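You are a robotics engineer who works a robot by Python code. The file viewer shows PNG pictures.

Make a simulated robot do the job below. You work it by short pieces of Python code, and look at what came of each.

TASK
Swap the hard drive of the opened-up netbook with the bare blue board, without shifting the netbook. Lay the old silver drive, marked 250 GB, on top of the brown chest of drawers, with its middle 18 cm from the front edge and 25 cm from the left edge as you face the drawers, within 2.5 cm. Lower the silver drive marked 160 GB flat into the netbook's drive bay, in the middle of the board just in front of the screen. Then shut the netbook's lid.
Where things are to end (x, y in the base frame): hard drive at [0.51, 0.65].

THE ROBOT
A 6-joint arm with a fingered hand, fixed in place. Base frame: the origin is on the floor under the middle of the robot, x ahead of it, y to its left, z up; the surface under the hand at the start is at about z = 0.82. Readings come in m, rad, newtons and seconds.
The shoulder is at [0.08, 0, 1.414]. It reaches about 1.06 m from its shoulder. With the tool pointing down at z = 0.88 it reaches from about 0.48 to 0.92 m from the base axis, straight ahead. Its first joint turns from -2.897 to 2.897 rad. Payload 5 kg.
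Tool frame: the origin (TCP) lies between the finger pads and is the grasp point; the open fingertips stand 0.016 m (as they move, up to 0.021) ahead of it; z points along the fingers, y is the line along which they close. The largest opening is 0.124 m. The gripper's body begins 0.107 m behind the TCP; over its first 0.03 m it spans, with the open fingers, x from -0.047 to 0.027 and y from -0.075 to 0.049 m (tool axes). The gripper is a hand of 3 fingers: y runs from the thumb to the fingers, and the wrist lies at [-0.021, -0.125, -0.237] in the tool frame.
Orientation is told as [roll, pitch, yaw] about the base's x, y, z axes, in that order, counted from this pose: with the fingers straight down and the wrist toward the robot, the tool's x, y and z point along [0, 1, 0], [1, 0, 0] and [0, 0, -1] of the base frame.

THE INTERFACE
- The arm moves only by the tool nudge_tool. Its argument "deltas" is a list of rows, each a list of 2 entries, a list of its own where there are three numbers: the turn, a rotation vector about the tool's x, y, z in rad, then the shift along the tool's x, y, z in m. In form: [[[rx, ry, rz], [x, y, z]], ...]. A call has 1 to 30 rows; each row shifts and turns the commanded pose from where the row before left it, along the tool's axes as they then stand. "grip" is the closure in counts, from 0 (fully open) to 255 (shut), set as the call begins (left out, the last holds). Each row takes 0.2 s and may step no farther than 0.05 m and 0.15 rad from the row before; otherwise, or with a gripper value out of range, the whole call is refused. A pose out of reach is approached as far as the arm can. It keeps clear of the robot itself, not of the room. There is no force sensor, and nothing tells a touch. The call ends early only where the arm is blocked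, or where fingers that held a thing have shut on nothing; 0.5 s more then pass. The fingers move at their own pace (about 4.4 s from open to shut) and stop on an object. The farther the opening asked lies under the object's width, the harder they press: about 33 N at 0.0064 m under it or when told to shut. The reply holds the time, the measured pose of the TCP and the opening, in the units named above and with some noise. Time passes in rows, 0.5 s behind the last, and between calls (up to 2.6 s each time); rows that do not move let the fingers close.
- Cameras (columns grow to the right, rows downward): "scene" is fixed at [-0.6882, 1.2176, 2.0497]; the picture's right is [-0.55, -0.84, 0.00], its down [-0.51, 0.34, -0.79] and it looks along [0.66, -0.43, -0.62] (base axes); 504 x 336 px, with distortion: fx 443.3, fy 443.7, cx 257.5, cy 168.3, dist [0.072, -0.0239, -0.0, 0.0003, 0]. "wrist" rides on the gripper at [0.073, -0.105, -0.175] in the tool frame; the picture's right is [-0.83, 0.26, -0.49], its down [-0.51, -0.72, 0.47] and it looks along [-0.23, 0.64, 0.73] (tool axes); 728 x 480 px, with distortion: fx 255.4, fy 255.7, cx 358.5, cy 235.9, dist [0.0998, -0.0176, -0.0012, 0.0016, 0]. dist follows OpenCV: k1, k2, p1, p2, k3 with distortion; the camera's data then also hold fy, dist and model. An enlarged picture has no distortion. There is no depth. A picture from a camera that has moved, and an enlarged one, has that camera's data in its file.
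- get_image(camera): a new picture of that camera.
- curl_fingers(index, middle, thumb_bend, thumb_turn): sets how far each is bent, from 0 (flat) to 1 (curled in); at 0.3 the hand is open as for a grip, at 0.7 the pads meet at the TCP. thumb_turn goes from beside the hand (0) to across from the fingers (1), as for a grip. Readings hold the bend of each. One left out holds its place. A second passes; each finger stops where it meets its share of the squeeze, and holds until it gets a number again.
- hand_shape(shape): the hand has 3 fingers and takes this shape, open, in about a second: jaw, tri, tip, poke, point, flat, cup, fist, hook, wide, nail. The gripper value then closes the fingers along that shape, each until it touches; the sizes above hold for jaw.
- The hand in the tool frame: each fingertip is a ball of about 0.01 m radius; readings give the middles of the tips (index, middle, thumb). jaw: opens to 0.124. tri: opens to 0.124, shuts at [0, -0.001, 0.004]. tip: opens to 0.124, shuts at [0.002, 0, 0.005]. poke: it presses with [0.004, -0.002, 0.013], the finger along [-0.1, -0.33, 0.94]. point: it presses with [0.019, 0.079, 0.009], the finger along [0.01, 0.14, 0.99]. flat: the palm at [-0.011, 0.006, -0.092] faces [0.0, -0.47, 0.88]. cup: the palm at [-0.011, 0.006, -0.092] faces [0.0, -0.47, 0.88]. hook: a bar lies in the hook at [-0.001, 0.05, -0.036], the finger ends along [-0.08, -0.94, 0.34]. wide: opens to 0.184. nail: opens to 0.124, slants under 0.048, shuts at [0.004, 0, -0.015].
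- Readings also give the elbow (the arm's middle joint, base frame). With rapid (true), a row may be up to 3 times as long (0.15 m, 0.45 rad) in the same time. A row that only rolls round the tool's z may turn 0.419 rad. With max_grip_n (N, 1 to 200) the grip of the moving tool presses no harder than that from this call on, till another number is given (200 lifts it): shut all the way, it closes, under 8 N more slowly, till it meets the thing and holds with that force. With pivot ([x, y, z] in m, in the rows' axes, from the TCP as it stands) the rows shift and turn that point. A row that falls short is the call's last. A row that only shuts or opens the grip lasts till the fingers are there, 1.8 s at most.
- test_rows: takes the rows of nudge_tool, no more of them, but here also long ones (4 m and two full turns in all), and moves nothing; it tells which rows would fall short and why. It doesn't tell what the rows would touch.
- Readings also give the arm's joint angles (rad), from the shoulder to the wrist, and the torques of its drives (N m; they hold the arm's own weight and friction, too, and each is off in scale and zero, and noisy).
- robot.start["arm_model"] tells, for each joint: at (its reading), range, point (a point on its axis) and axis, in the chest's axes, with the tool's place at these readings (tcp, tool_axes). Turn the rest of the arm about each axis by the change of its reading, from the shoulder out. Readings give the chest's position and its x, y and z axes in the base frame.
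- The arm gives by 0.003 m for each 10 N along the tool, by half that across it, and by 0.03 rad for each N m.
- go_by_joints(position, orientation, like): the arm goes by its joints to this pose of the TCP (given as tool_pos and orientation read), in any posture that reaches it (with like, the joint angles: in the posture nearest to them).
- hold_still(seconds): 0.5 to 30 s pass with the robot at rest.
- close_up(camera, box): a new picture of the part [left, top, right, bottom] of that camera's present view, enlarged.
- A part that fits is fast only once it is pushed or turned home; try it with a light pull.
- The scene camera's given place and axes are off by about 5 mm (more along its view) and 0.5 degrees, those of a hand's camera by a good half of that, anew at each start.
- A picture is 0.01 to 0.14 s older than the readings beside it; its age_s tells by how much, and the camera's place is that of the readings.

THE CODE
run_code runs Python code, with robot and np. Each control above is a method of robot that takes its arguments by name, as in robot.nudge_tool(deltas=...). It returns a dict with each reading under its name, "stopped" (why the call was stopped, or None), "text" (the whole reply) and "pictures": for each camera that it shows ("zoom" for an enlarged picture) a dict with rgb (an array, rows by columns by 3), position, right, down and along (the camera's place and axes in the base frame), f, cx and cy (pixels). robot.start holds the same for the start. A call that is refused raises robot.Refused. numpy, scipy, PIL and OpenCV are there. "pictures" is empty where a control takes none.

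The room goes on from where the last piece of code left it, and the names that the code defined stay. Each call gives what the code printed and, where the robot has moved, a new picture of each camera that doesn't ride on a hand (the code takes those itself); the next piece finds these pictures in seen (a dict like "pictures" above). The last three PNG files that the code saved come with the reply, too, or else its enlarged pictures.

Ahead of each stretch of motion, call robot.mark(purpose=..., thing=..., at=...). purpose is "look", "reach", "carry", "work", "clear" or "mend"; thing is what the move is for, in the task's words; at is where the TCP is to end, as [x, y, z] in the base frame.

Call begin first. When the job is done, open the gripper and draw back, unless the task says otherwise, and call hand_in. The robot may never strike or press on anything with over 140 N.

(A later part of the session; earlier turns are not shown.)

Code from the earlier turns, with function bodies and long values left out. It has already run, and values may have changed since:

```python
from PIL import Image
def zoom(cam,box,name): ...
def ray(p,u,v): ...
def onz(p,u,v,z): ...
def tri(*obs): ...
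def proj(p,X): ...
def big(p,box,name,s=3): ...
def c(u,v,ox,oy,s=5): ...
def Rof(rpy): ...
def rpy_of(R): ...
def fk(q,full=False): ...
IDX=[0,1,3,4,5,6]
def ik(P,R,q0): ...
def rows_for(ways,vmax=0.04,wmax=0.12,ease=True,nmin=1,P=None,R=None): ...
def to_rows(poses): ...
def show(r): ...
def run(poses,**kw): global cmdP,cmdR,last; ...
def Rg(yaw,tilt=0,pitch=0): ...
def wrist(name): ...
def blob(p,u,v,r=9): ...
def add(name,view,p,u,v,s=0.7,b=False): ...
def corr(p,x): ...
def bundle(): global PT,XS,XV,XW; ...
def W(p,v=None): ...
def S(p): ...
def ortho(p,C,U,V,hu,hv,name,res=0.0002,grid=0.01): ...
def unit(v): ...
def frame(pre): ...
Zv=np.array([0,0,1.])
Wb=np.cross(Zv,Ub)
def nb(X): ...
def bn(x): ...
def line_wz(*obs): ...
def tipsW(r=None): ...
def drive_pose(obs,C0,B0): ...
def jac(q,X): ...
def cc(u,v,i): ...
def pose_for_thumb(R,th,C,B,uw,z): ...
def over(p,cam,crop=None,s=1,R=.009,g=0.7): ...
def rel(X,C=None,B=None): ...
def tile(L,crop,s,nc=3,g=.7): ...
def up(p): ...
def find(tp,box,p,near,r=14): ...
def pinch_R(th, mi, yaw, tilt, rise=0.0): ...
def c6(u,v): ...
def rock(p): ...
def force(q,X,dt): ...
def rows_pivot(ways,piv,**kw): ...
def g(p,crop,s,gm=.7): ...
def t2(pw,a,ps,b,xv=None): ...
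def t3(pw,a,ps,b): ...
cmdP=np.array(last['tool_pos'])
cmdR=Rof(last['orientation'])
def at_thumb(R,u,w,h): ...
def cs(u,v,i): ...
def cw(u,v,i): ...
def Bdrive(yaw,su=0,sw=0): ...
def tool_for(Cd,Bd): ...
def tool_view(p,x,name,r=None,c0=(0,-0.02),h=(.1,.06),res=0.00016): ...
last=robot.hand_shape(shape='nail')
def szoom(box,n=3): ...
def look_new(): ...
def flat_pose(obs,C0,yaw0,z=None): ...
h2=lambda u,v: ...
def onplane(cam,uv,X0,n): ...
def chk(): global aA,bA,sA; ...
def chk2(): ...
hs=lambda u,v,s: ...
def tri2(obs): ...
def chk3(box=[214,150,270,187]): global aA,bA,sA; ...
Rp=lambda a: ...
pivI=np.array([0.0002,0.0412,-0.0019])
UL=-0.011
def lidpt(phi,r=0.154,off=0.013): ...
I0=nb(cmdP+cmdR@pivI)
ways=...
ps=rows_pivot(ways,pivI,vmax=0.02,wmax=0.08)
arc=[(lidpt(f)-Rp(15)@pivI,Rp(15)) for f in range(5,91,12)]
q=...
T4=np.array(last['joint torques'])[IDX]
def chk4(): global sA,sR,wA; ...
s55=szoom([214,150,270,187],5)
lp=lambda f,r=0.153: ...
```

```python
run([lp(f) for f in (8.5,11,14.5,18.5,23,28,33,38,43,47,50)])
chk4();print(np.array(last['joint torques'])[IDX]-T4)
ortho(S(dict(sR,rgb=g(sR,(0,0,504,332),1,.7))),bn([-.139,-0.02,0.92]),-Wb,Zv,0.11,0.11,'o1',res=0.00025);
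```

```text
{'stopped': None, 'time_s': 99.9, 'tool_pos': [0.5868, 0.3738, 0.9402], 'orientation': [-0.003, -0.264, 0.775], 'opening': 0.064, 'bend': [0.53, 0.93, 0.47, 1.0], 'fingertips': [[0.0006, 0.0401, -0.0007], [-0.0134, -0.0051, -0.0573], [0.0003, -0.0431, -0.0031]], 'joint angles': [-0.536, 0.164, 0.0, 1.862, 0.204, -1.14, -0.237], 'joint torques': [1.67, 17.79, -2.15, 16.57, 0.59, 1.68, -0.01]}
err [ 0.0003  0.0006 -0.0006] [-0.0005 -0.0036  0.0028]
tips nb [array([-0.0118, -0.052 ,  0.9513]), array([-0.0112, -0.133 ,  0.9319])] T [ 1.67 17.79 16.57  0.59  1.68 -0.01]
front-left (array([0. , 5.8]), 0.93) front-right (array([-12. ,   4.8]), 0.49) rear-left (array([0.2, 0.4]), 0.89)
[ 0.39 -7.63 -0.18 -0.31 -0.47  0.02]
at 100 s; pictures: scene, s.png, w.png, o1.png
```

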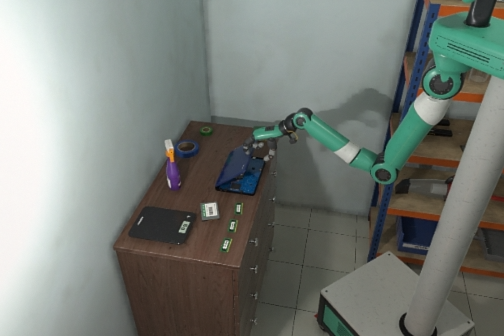

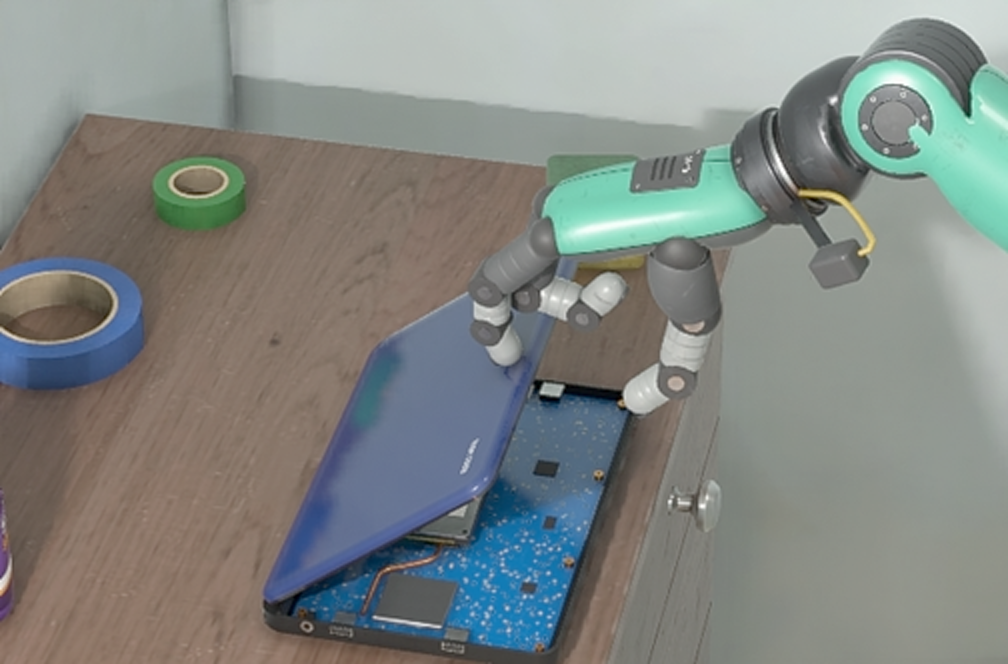

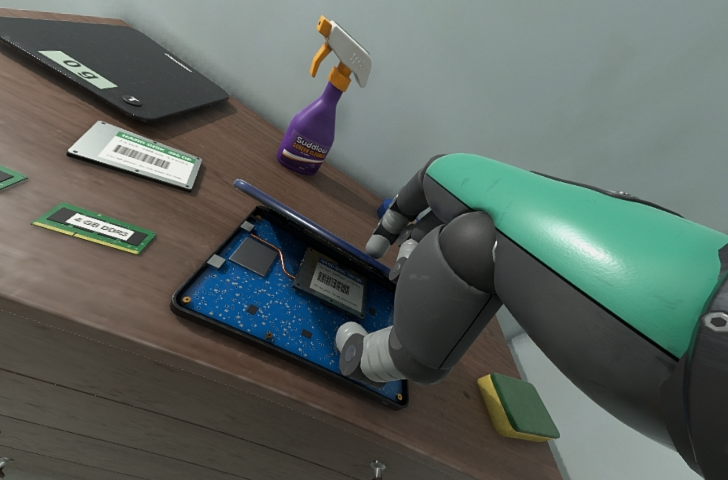

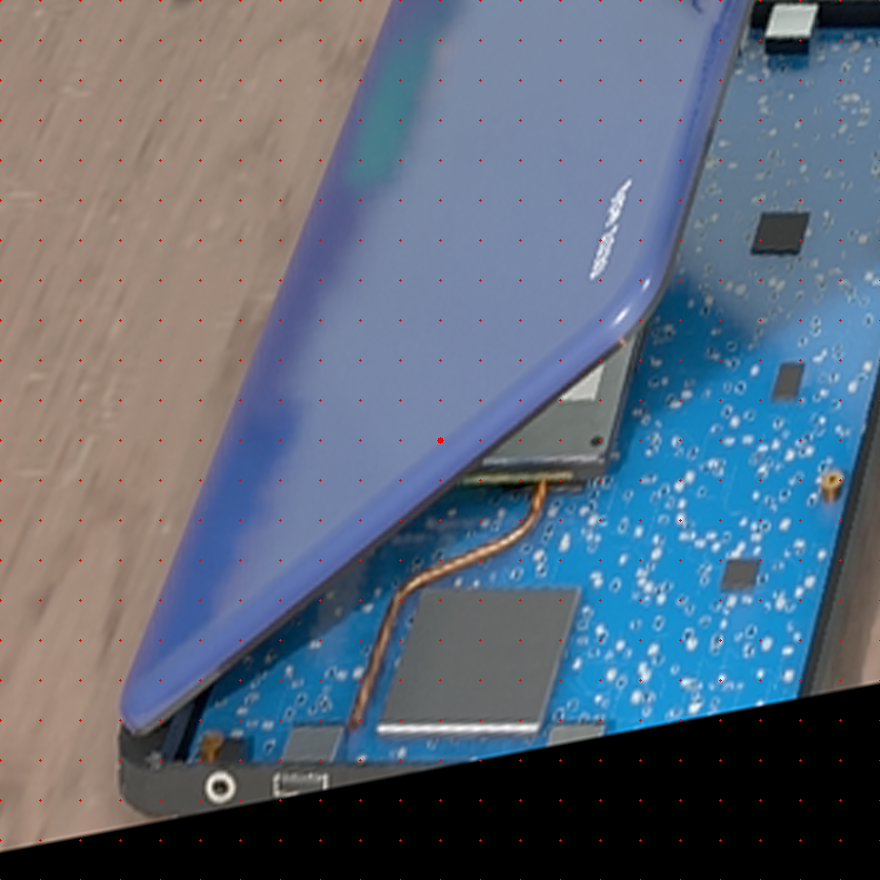

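```python
run([lp(f) for f in (52,56,61,66,71,76,80,83,85)])
chk4();T5=np.array(last['joint torques'])[IDX]
def side(name='o1'):
    s=szoom([210,167,266,204],5);ortho(S(dict(s,rgb=g(s,(0,0,504,336),1,.6))),bn([-.139,-0.02,0.85]),-Wb,Zv,0.1,0.04,name,res=0.00014);return s
s56=side()
z=robot.close_up(camera='wrist',box=[190,120,420,290])['pictures']['zoom'];Image.fromarray(g(z,(0,0,728,480),1.6,.6)).save('w.png')
```

```text
{'stopped': None, 'time_s': 102.1, 'tool_pos': [0.5557, 0.3442, 0.8583], 'orientation': [-0.003, -0.263, 0.775], 'opening': 0.0632, 'bend': [0.53, 0.93, 0.47, 1.0], 'fingertips': [[0.0004, 0.0413, -0.0021], [-0.0134, -0.0051, -0.0573], [0.0003, -0.0431, -0.0031]], 'joint angles': [-0.51, 0.019, 0.0, 1.81, 0.251, -0.955, -0.314], 'joint torques': [0.4, 14.43, -2.21, 17.91, 0.8, 1.86, 0.09]}
err [-0.0004  0.0006 -0.0005] [-0.0012 -0.0029  0.0028]
tips nb [array([-0.012 , -0.0942,  0.8711]), array([-0.0116, -0.1759,  0.8501])] T [ 0.4  14.43 17.91  0.8   1.86  0.09]
front-left (array([3.6, 1.8]), 0.76) front-right (array([12. ,  9.8]), 0.56) rear-left (array([ 0.2, -0.2]), 0.41)
at 102 s; pictures: scene, s.png, o1.png, w.png
```

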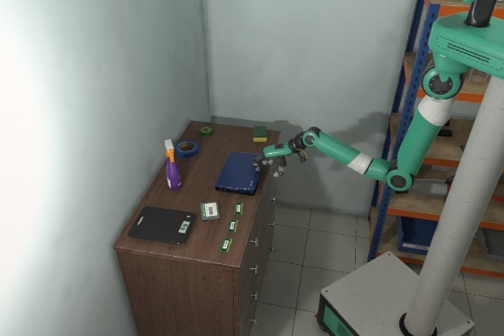

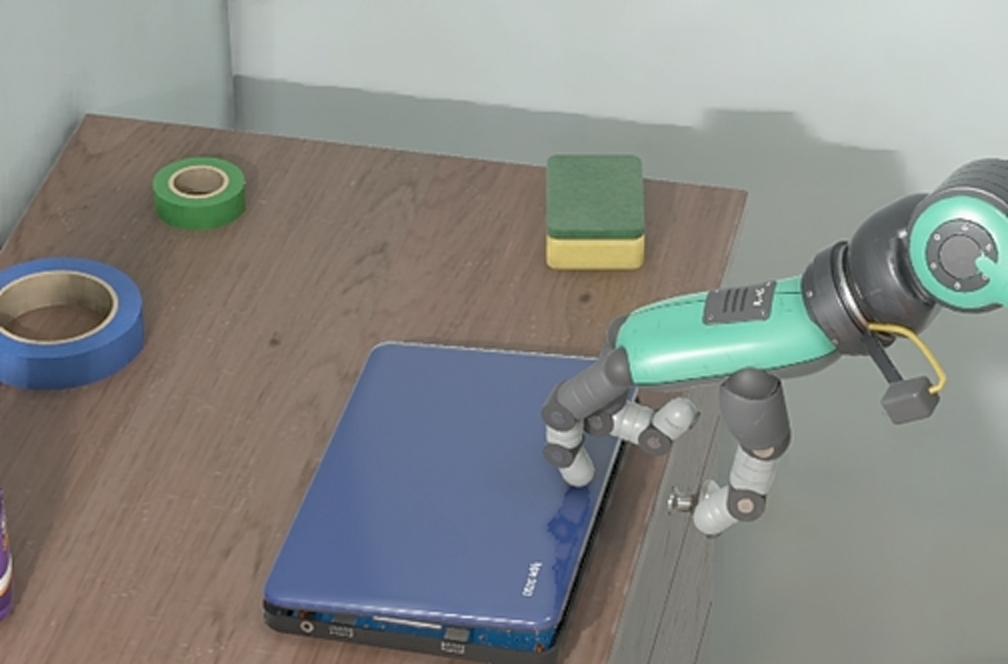

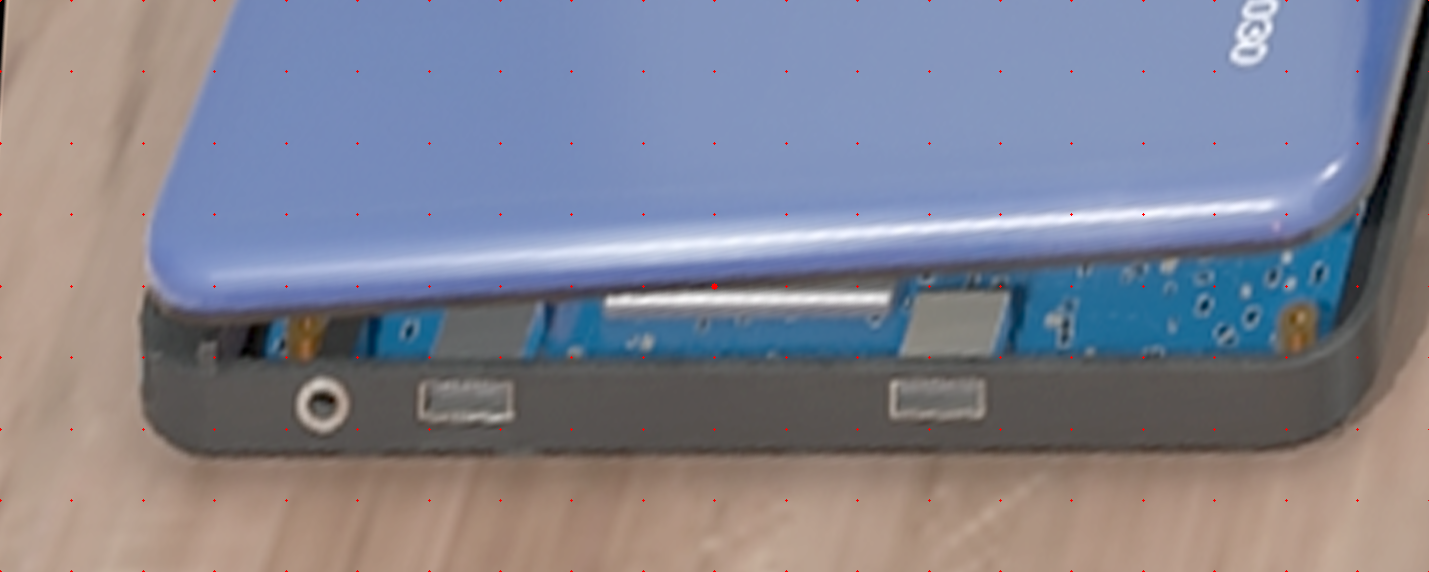

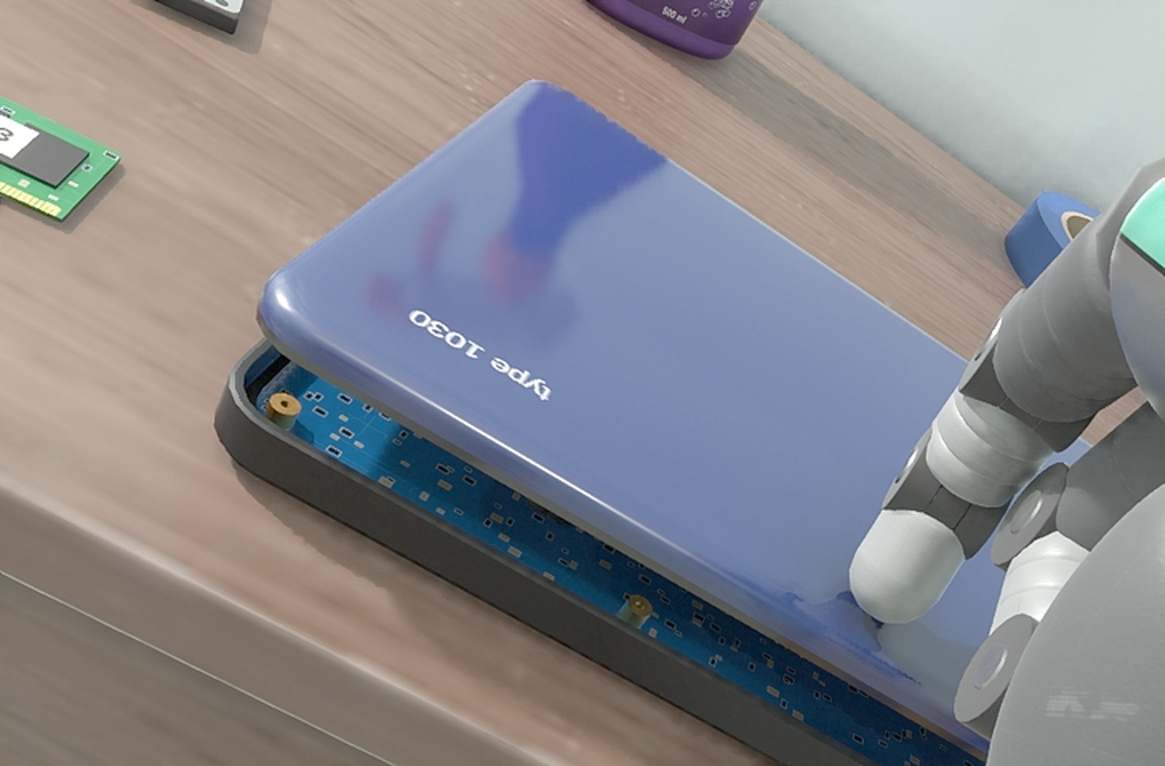

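```python
P0=cmdP.copy()
run([(P0-Zv*d-Wb*d*0.12,Rp(15)) for d in (0.003,0.007,0.010,0.012,0.013)])
print('tips nb',[nb(x) for x in tipsW()[[0,2]]],'dT',np.array(last['joint torques'])[IDX]-T5)
s57=side()
z=robot.close_up(camera='wrist',box=[190,120,420,290])['pictures']['zoom'];Image.fromarray(g(z,(0,0,728,480),1.6,.6)).save('w.png')
```

```text
{'stopped': None, 'time_s': 103.2, 'tool_pos': [0.5545, 0.3449, 0.8483], 'orientation': [-0.004, -0.267, 0.775], 'opening': 0.0632, 'bend': [0.52, 0.93, 0.47, 1.0], 'fingertips': [[0.0002, 0.0422, -0.0022], [-0.0134, -0.0051, -0.0573], [0.0003, -0.0431, -0.0031]], 'joint angles': [-0.511, 0.009, 0.0, 1.792, 0.26, -0.922, -0.325], 'joint torques': [1.67, 11.53, -2.14, 14.76, 0.45, 1.09, -0.17]}
err [-0.0005  0.0023  0.0025] [ 0.0009 -0.0064  0.0025]
tips nb [array([-0.0132, -0.0937,  0.8616]), array([-0.013 , -0.1763,  0.8399])] dT [ 1.27 -2.9  -3.15 -0.35 -0.77 -0.26]
at 103 s; pictures: scene, o1.png, w.png
```

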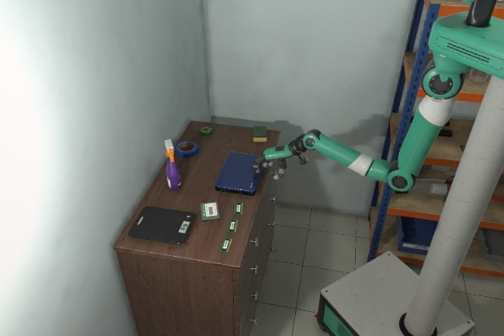

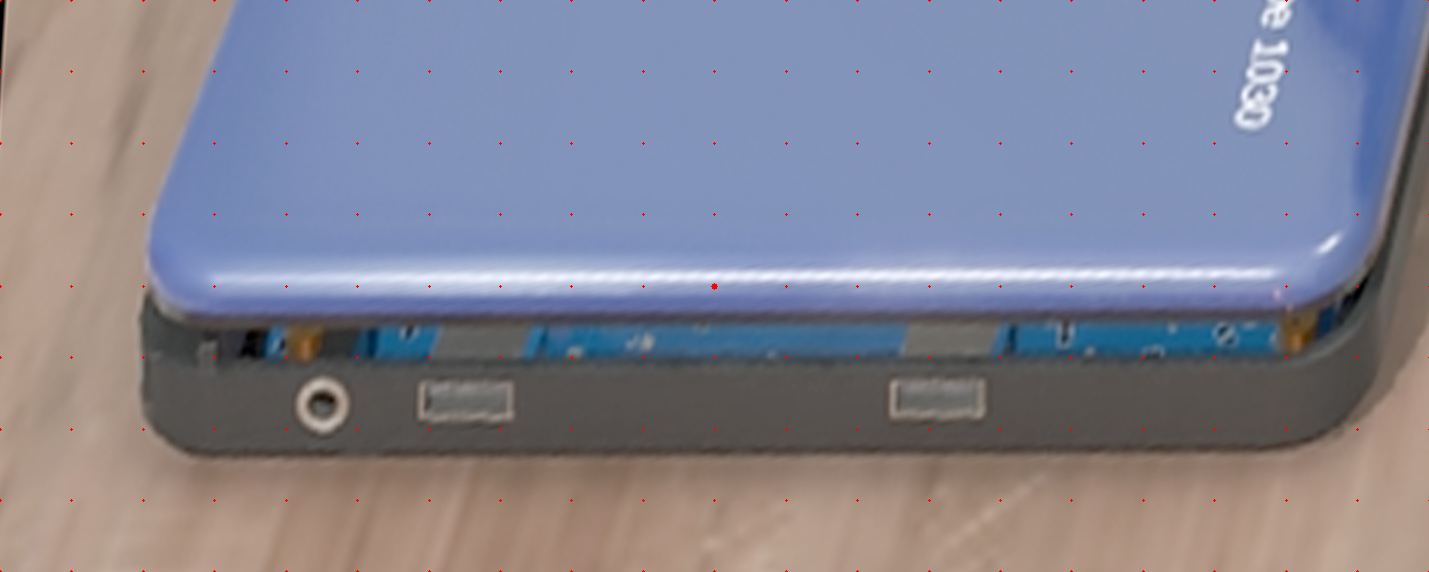

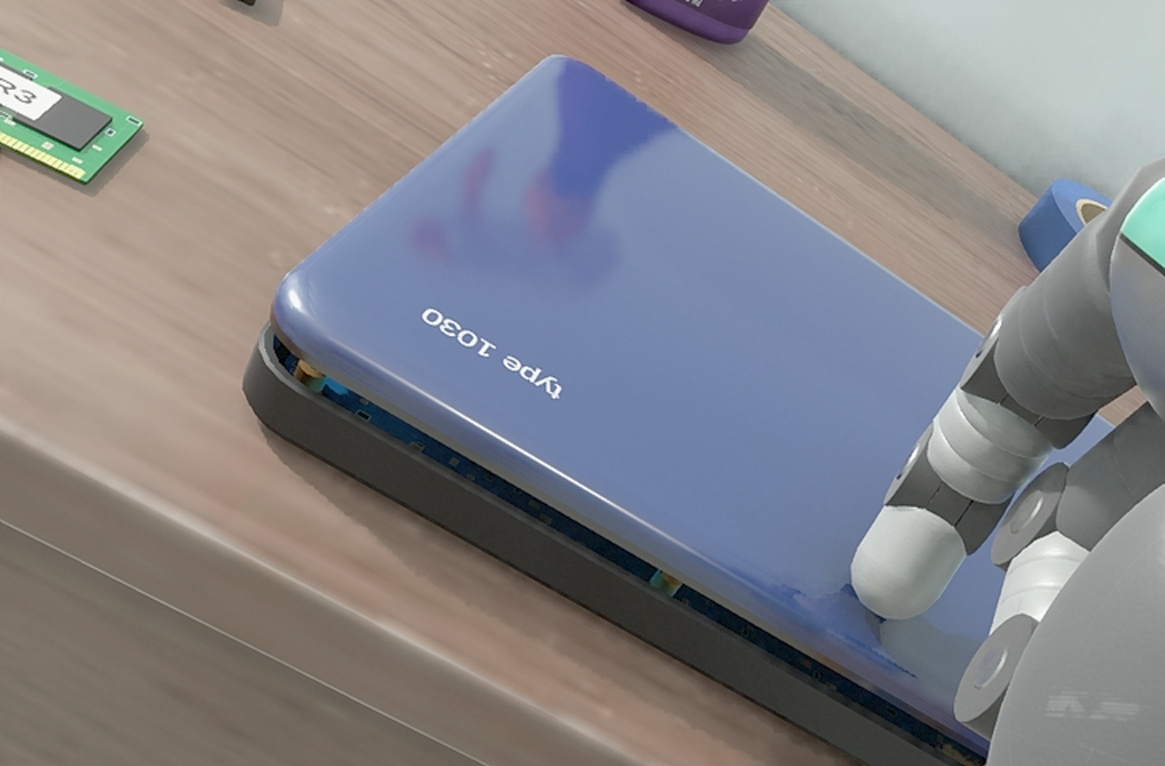

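```python
P0=cmdP.copy();Pe=P0+Zv*0.14-Wb*0.04
robot.mark(purpose='clear',thing="netbook's lid",at=[float(v) for v in Pe])
ps=[(P0+Zv*a_-Wb*b_,Rp(15)) for a_,b_ in ((0.01,0),(0.026,0.002),(0.046,0.007),(0.066,0.013),(0.086,0.020),(0.104,0.027),(0.119,0.032),(0.130,0.036),(0.137,0.039),(0.14,0.04))]
t=robot.test_rows(deltas=to_rows(ps))['text'];print(t)
if t.startswith('every row'): run(ps,grip=0)
s58=side()
s59=szoom([105,100,333,270],4);Image.fromarray(g(s59,(0,0,504,336),2.4,.7)).save('s.png');w59=wrist('w')
```

```text
every row is in reach
fingertips at the last pose, as now bent (base frame): [[0.554, 0.344, 0.998], [0.521, 0.293, 1.039], [0.495, 0.286, 0.977]]
{'stopped': None, 'time_s': 105.5, 'tool_pos': [0.5259, 0.3159, 0.9866], 'orientation': [-0.004, -0.263, 0.776], 'opening': 0.1165, 'bend': [0.31, 0.93, 0.33, 0.97], 'fingertips': [[-0.0003, 0.0684, 0.004], [-0.0134, -0.0051, -0.0573], [-0.0007, -0.0728, 0.0018]], 'joint angles': [-0.485, 0.03, 0.0, 2.166, 0.232, -1.314, -0.243], 'joint torques': [1.45, 13.38, -1.75, 15.68, 0.91, 1.95, 0.07]}
err [-0.0004  0.0012  0.0008] [-0.0019 -0.0036  0.0035]
at 106 s; pictures: scene, o1.png, s.png, w.png
```

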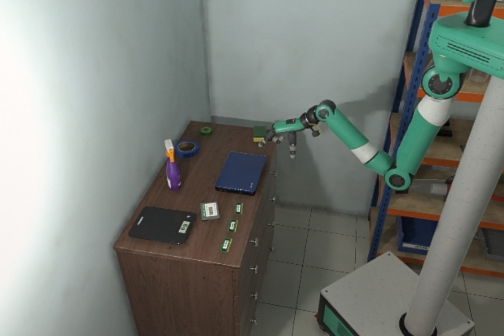

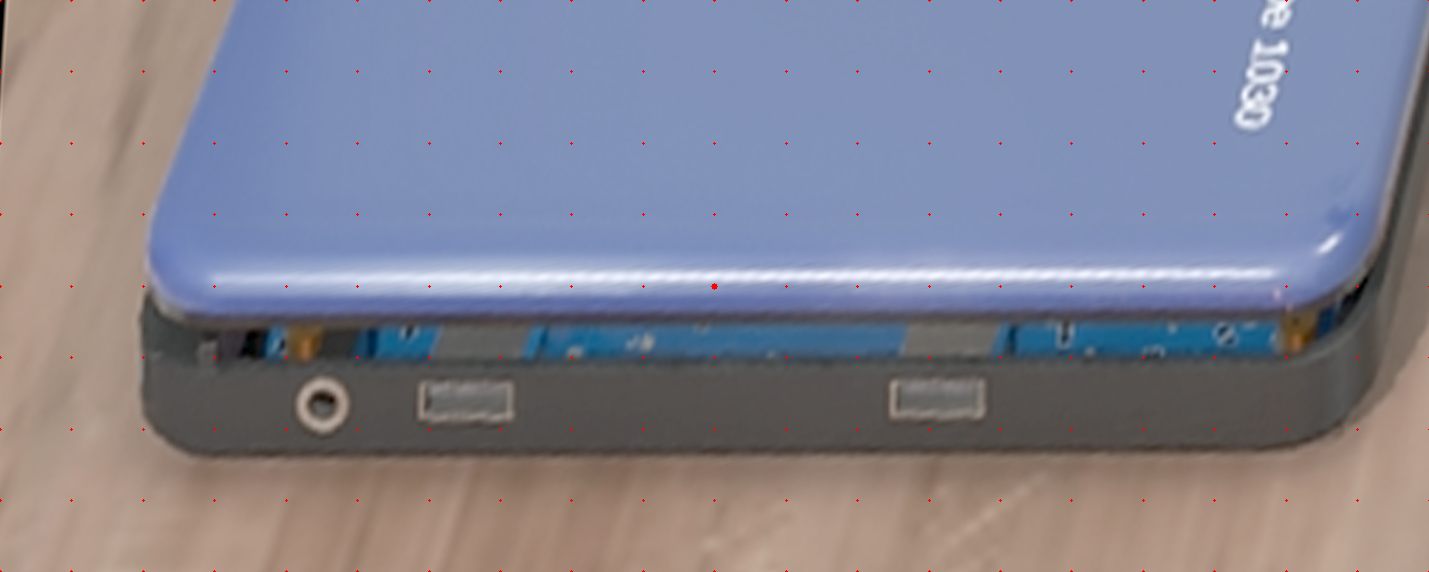

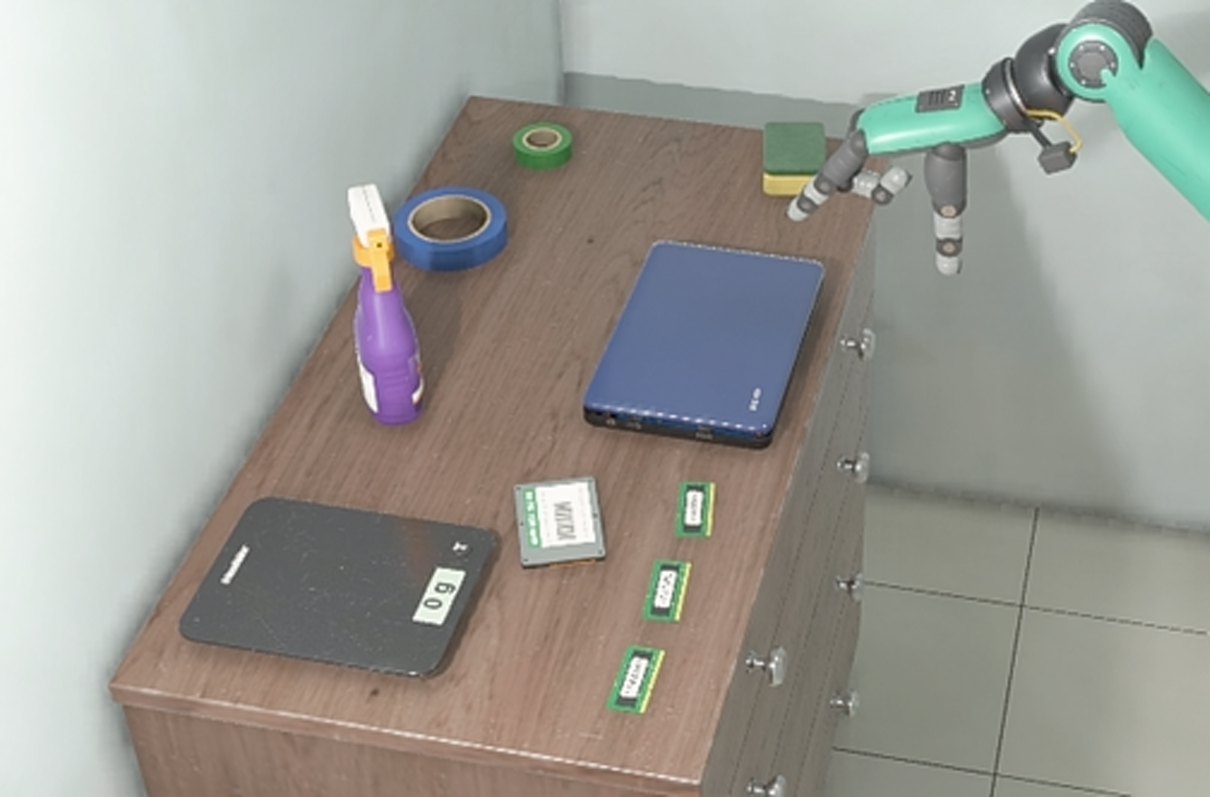

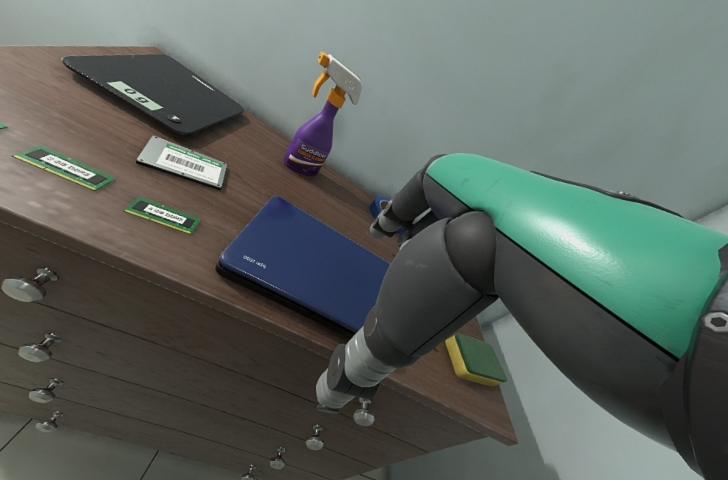

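```python
cs=[onplane(S(s59),hs(*uv,2.4),np.array([0,0,0.829]),Zv) for uv in [(519,488),(592,481),(602,554),(524,562)]]
print('old drive',np.mean(cs,0))
p0=robot.start['pictures']['scene'];p1=robot.get_image(camera='scene')['pictures']['scene']
Image.fromarray(np.hstack([g(p0,(105,105,295,290),3.8,.7),g(p1,(105,105,295,290),3.8,.7)])).save('cmp.png')
```

```text
old drive [0.5048 0.6511 0.829 ]
at 108 s; pictures: cmp.png
```

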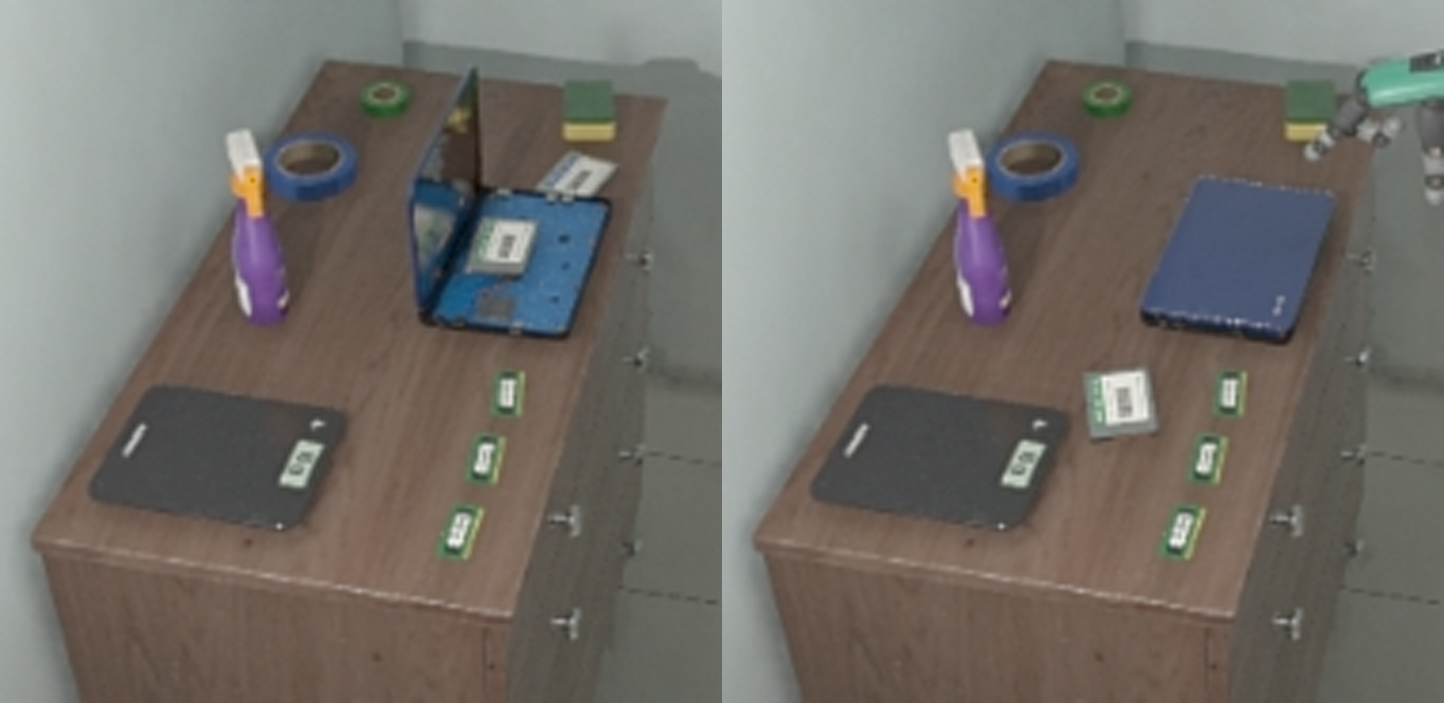

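Request:
hand_in()

```text
Handed in.
```

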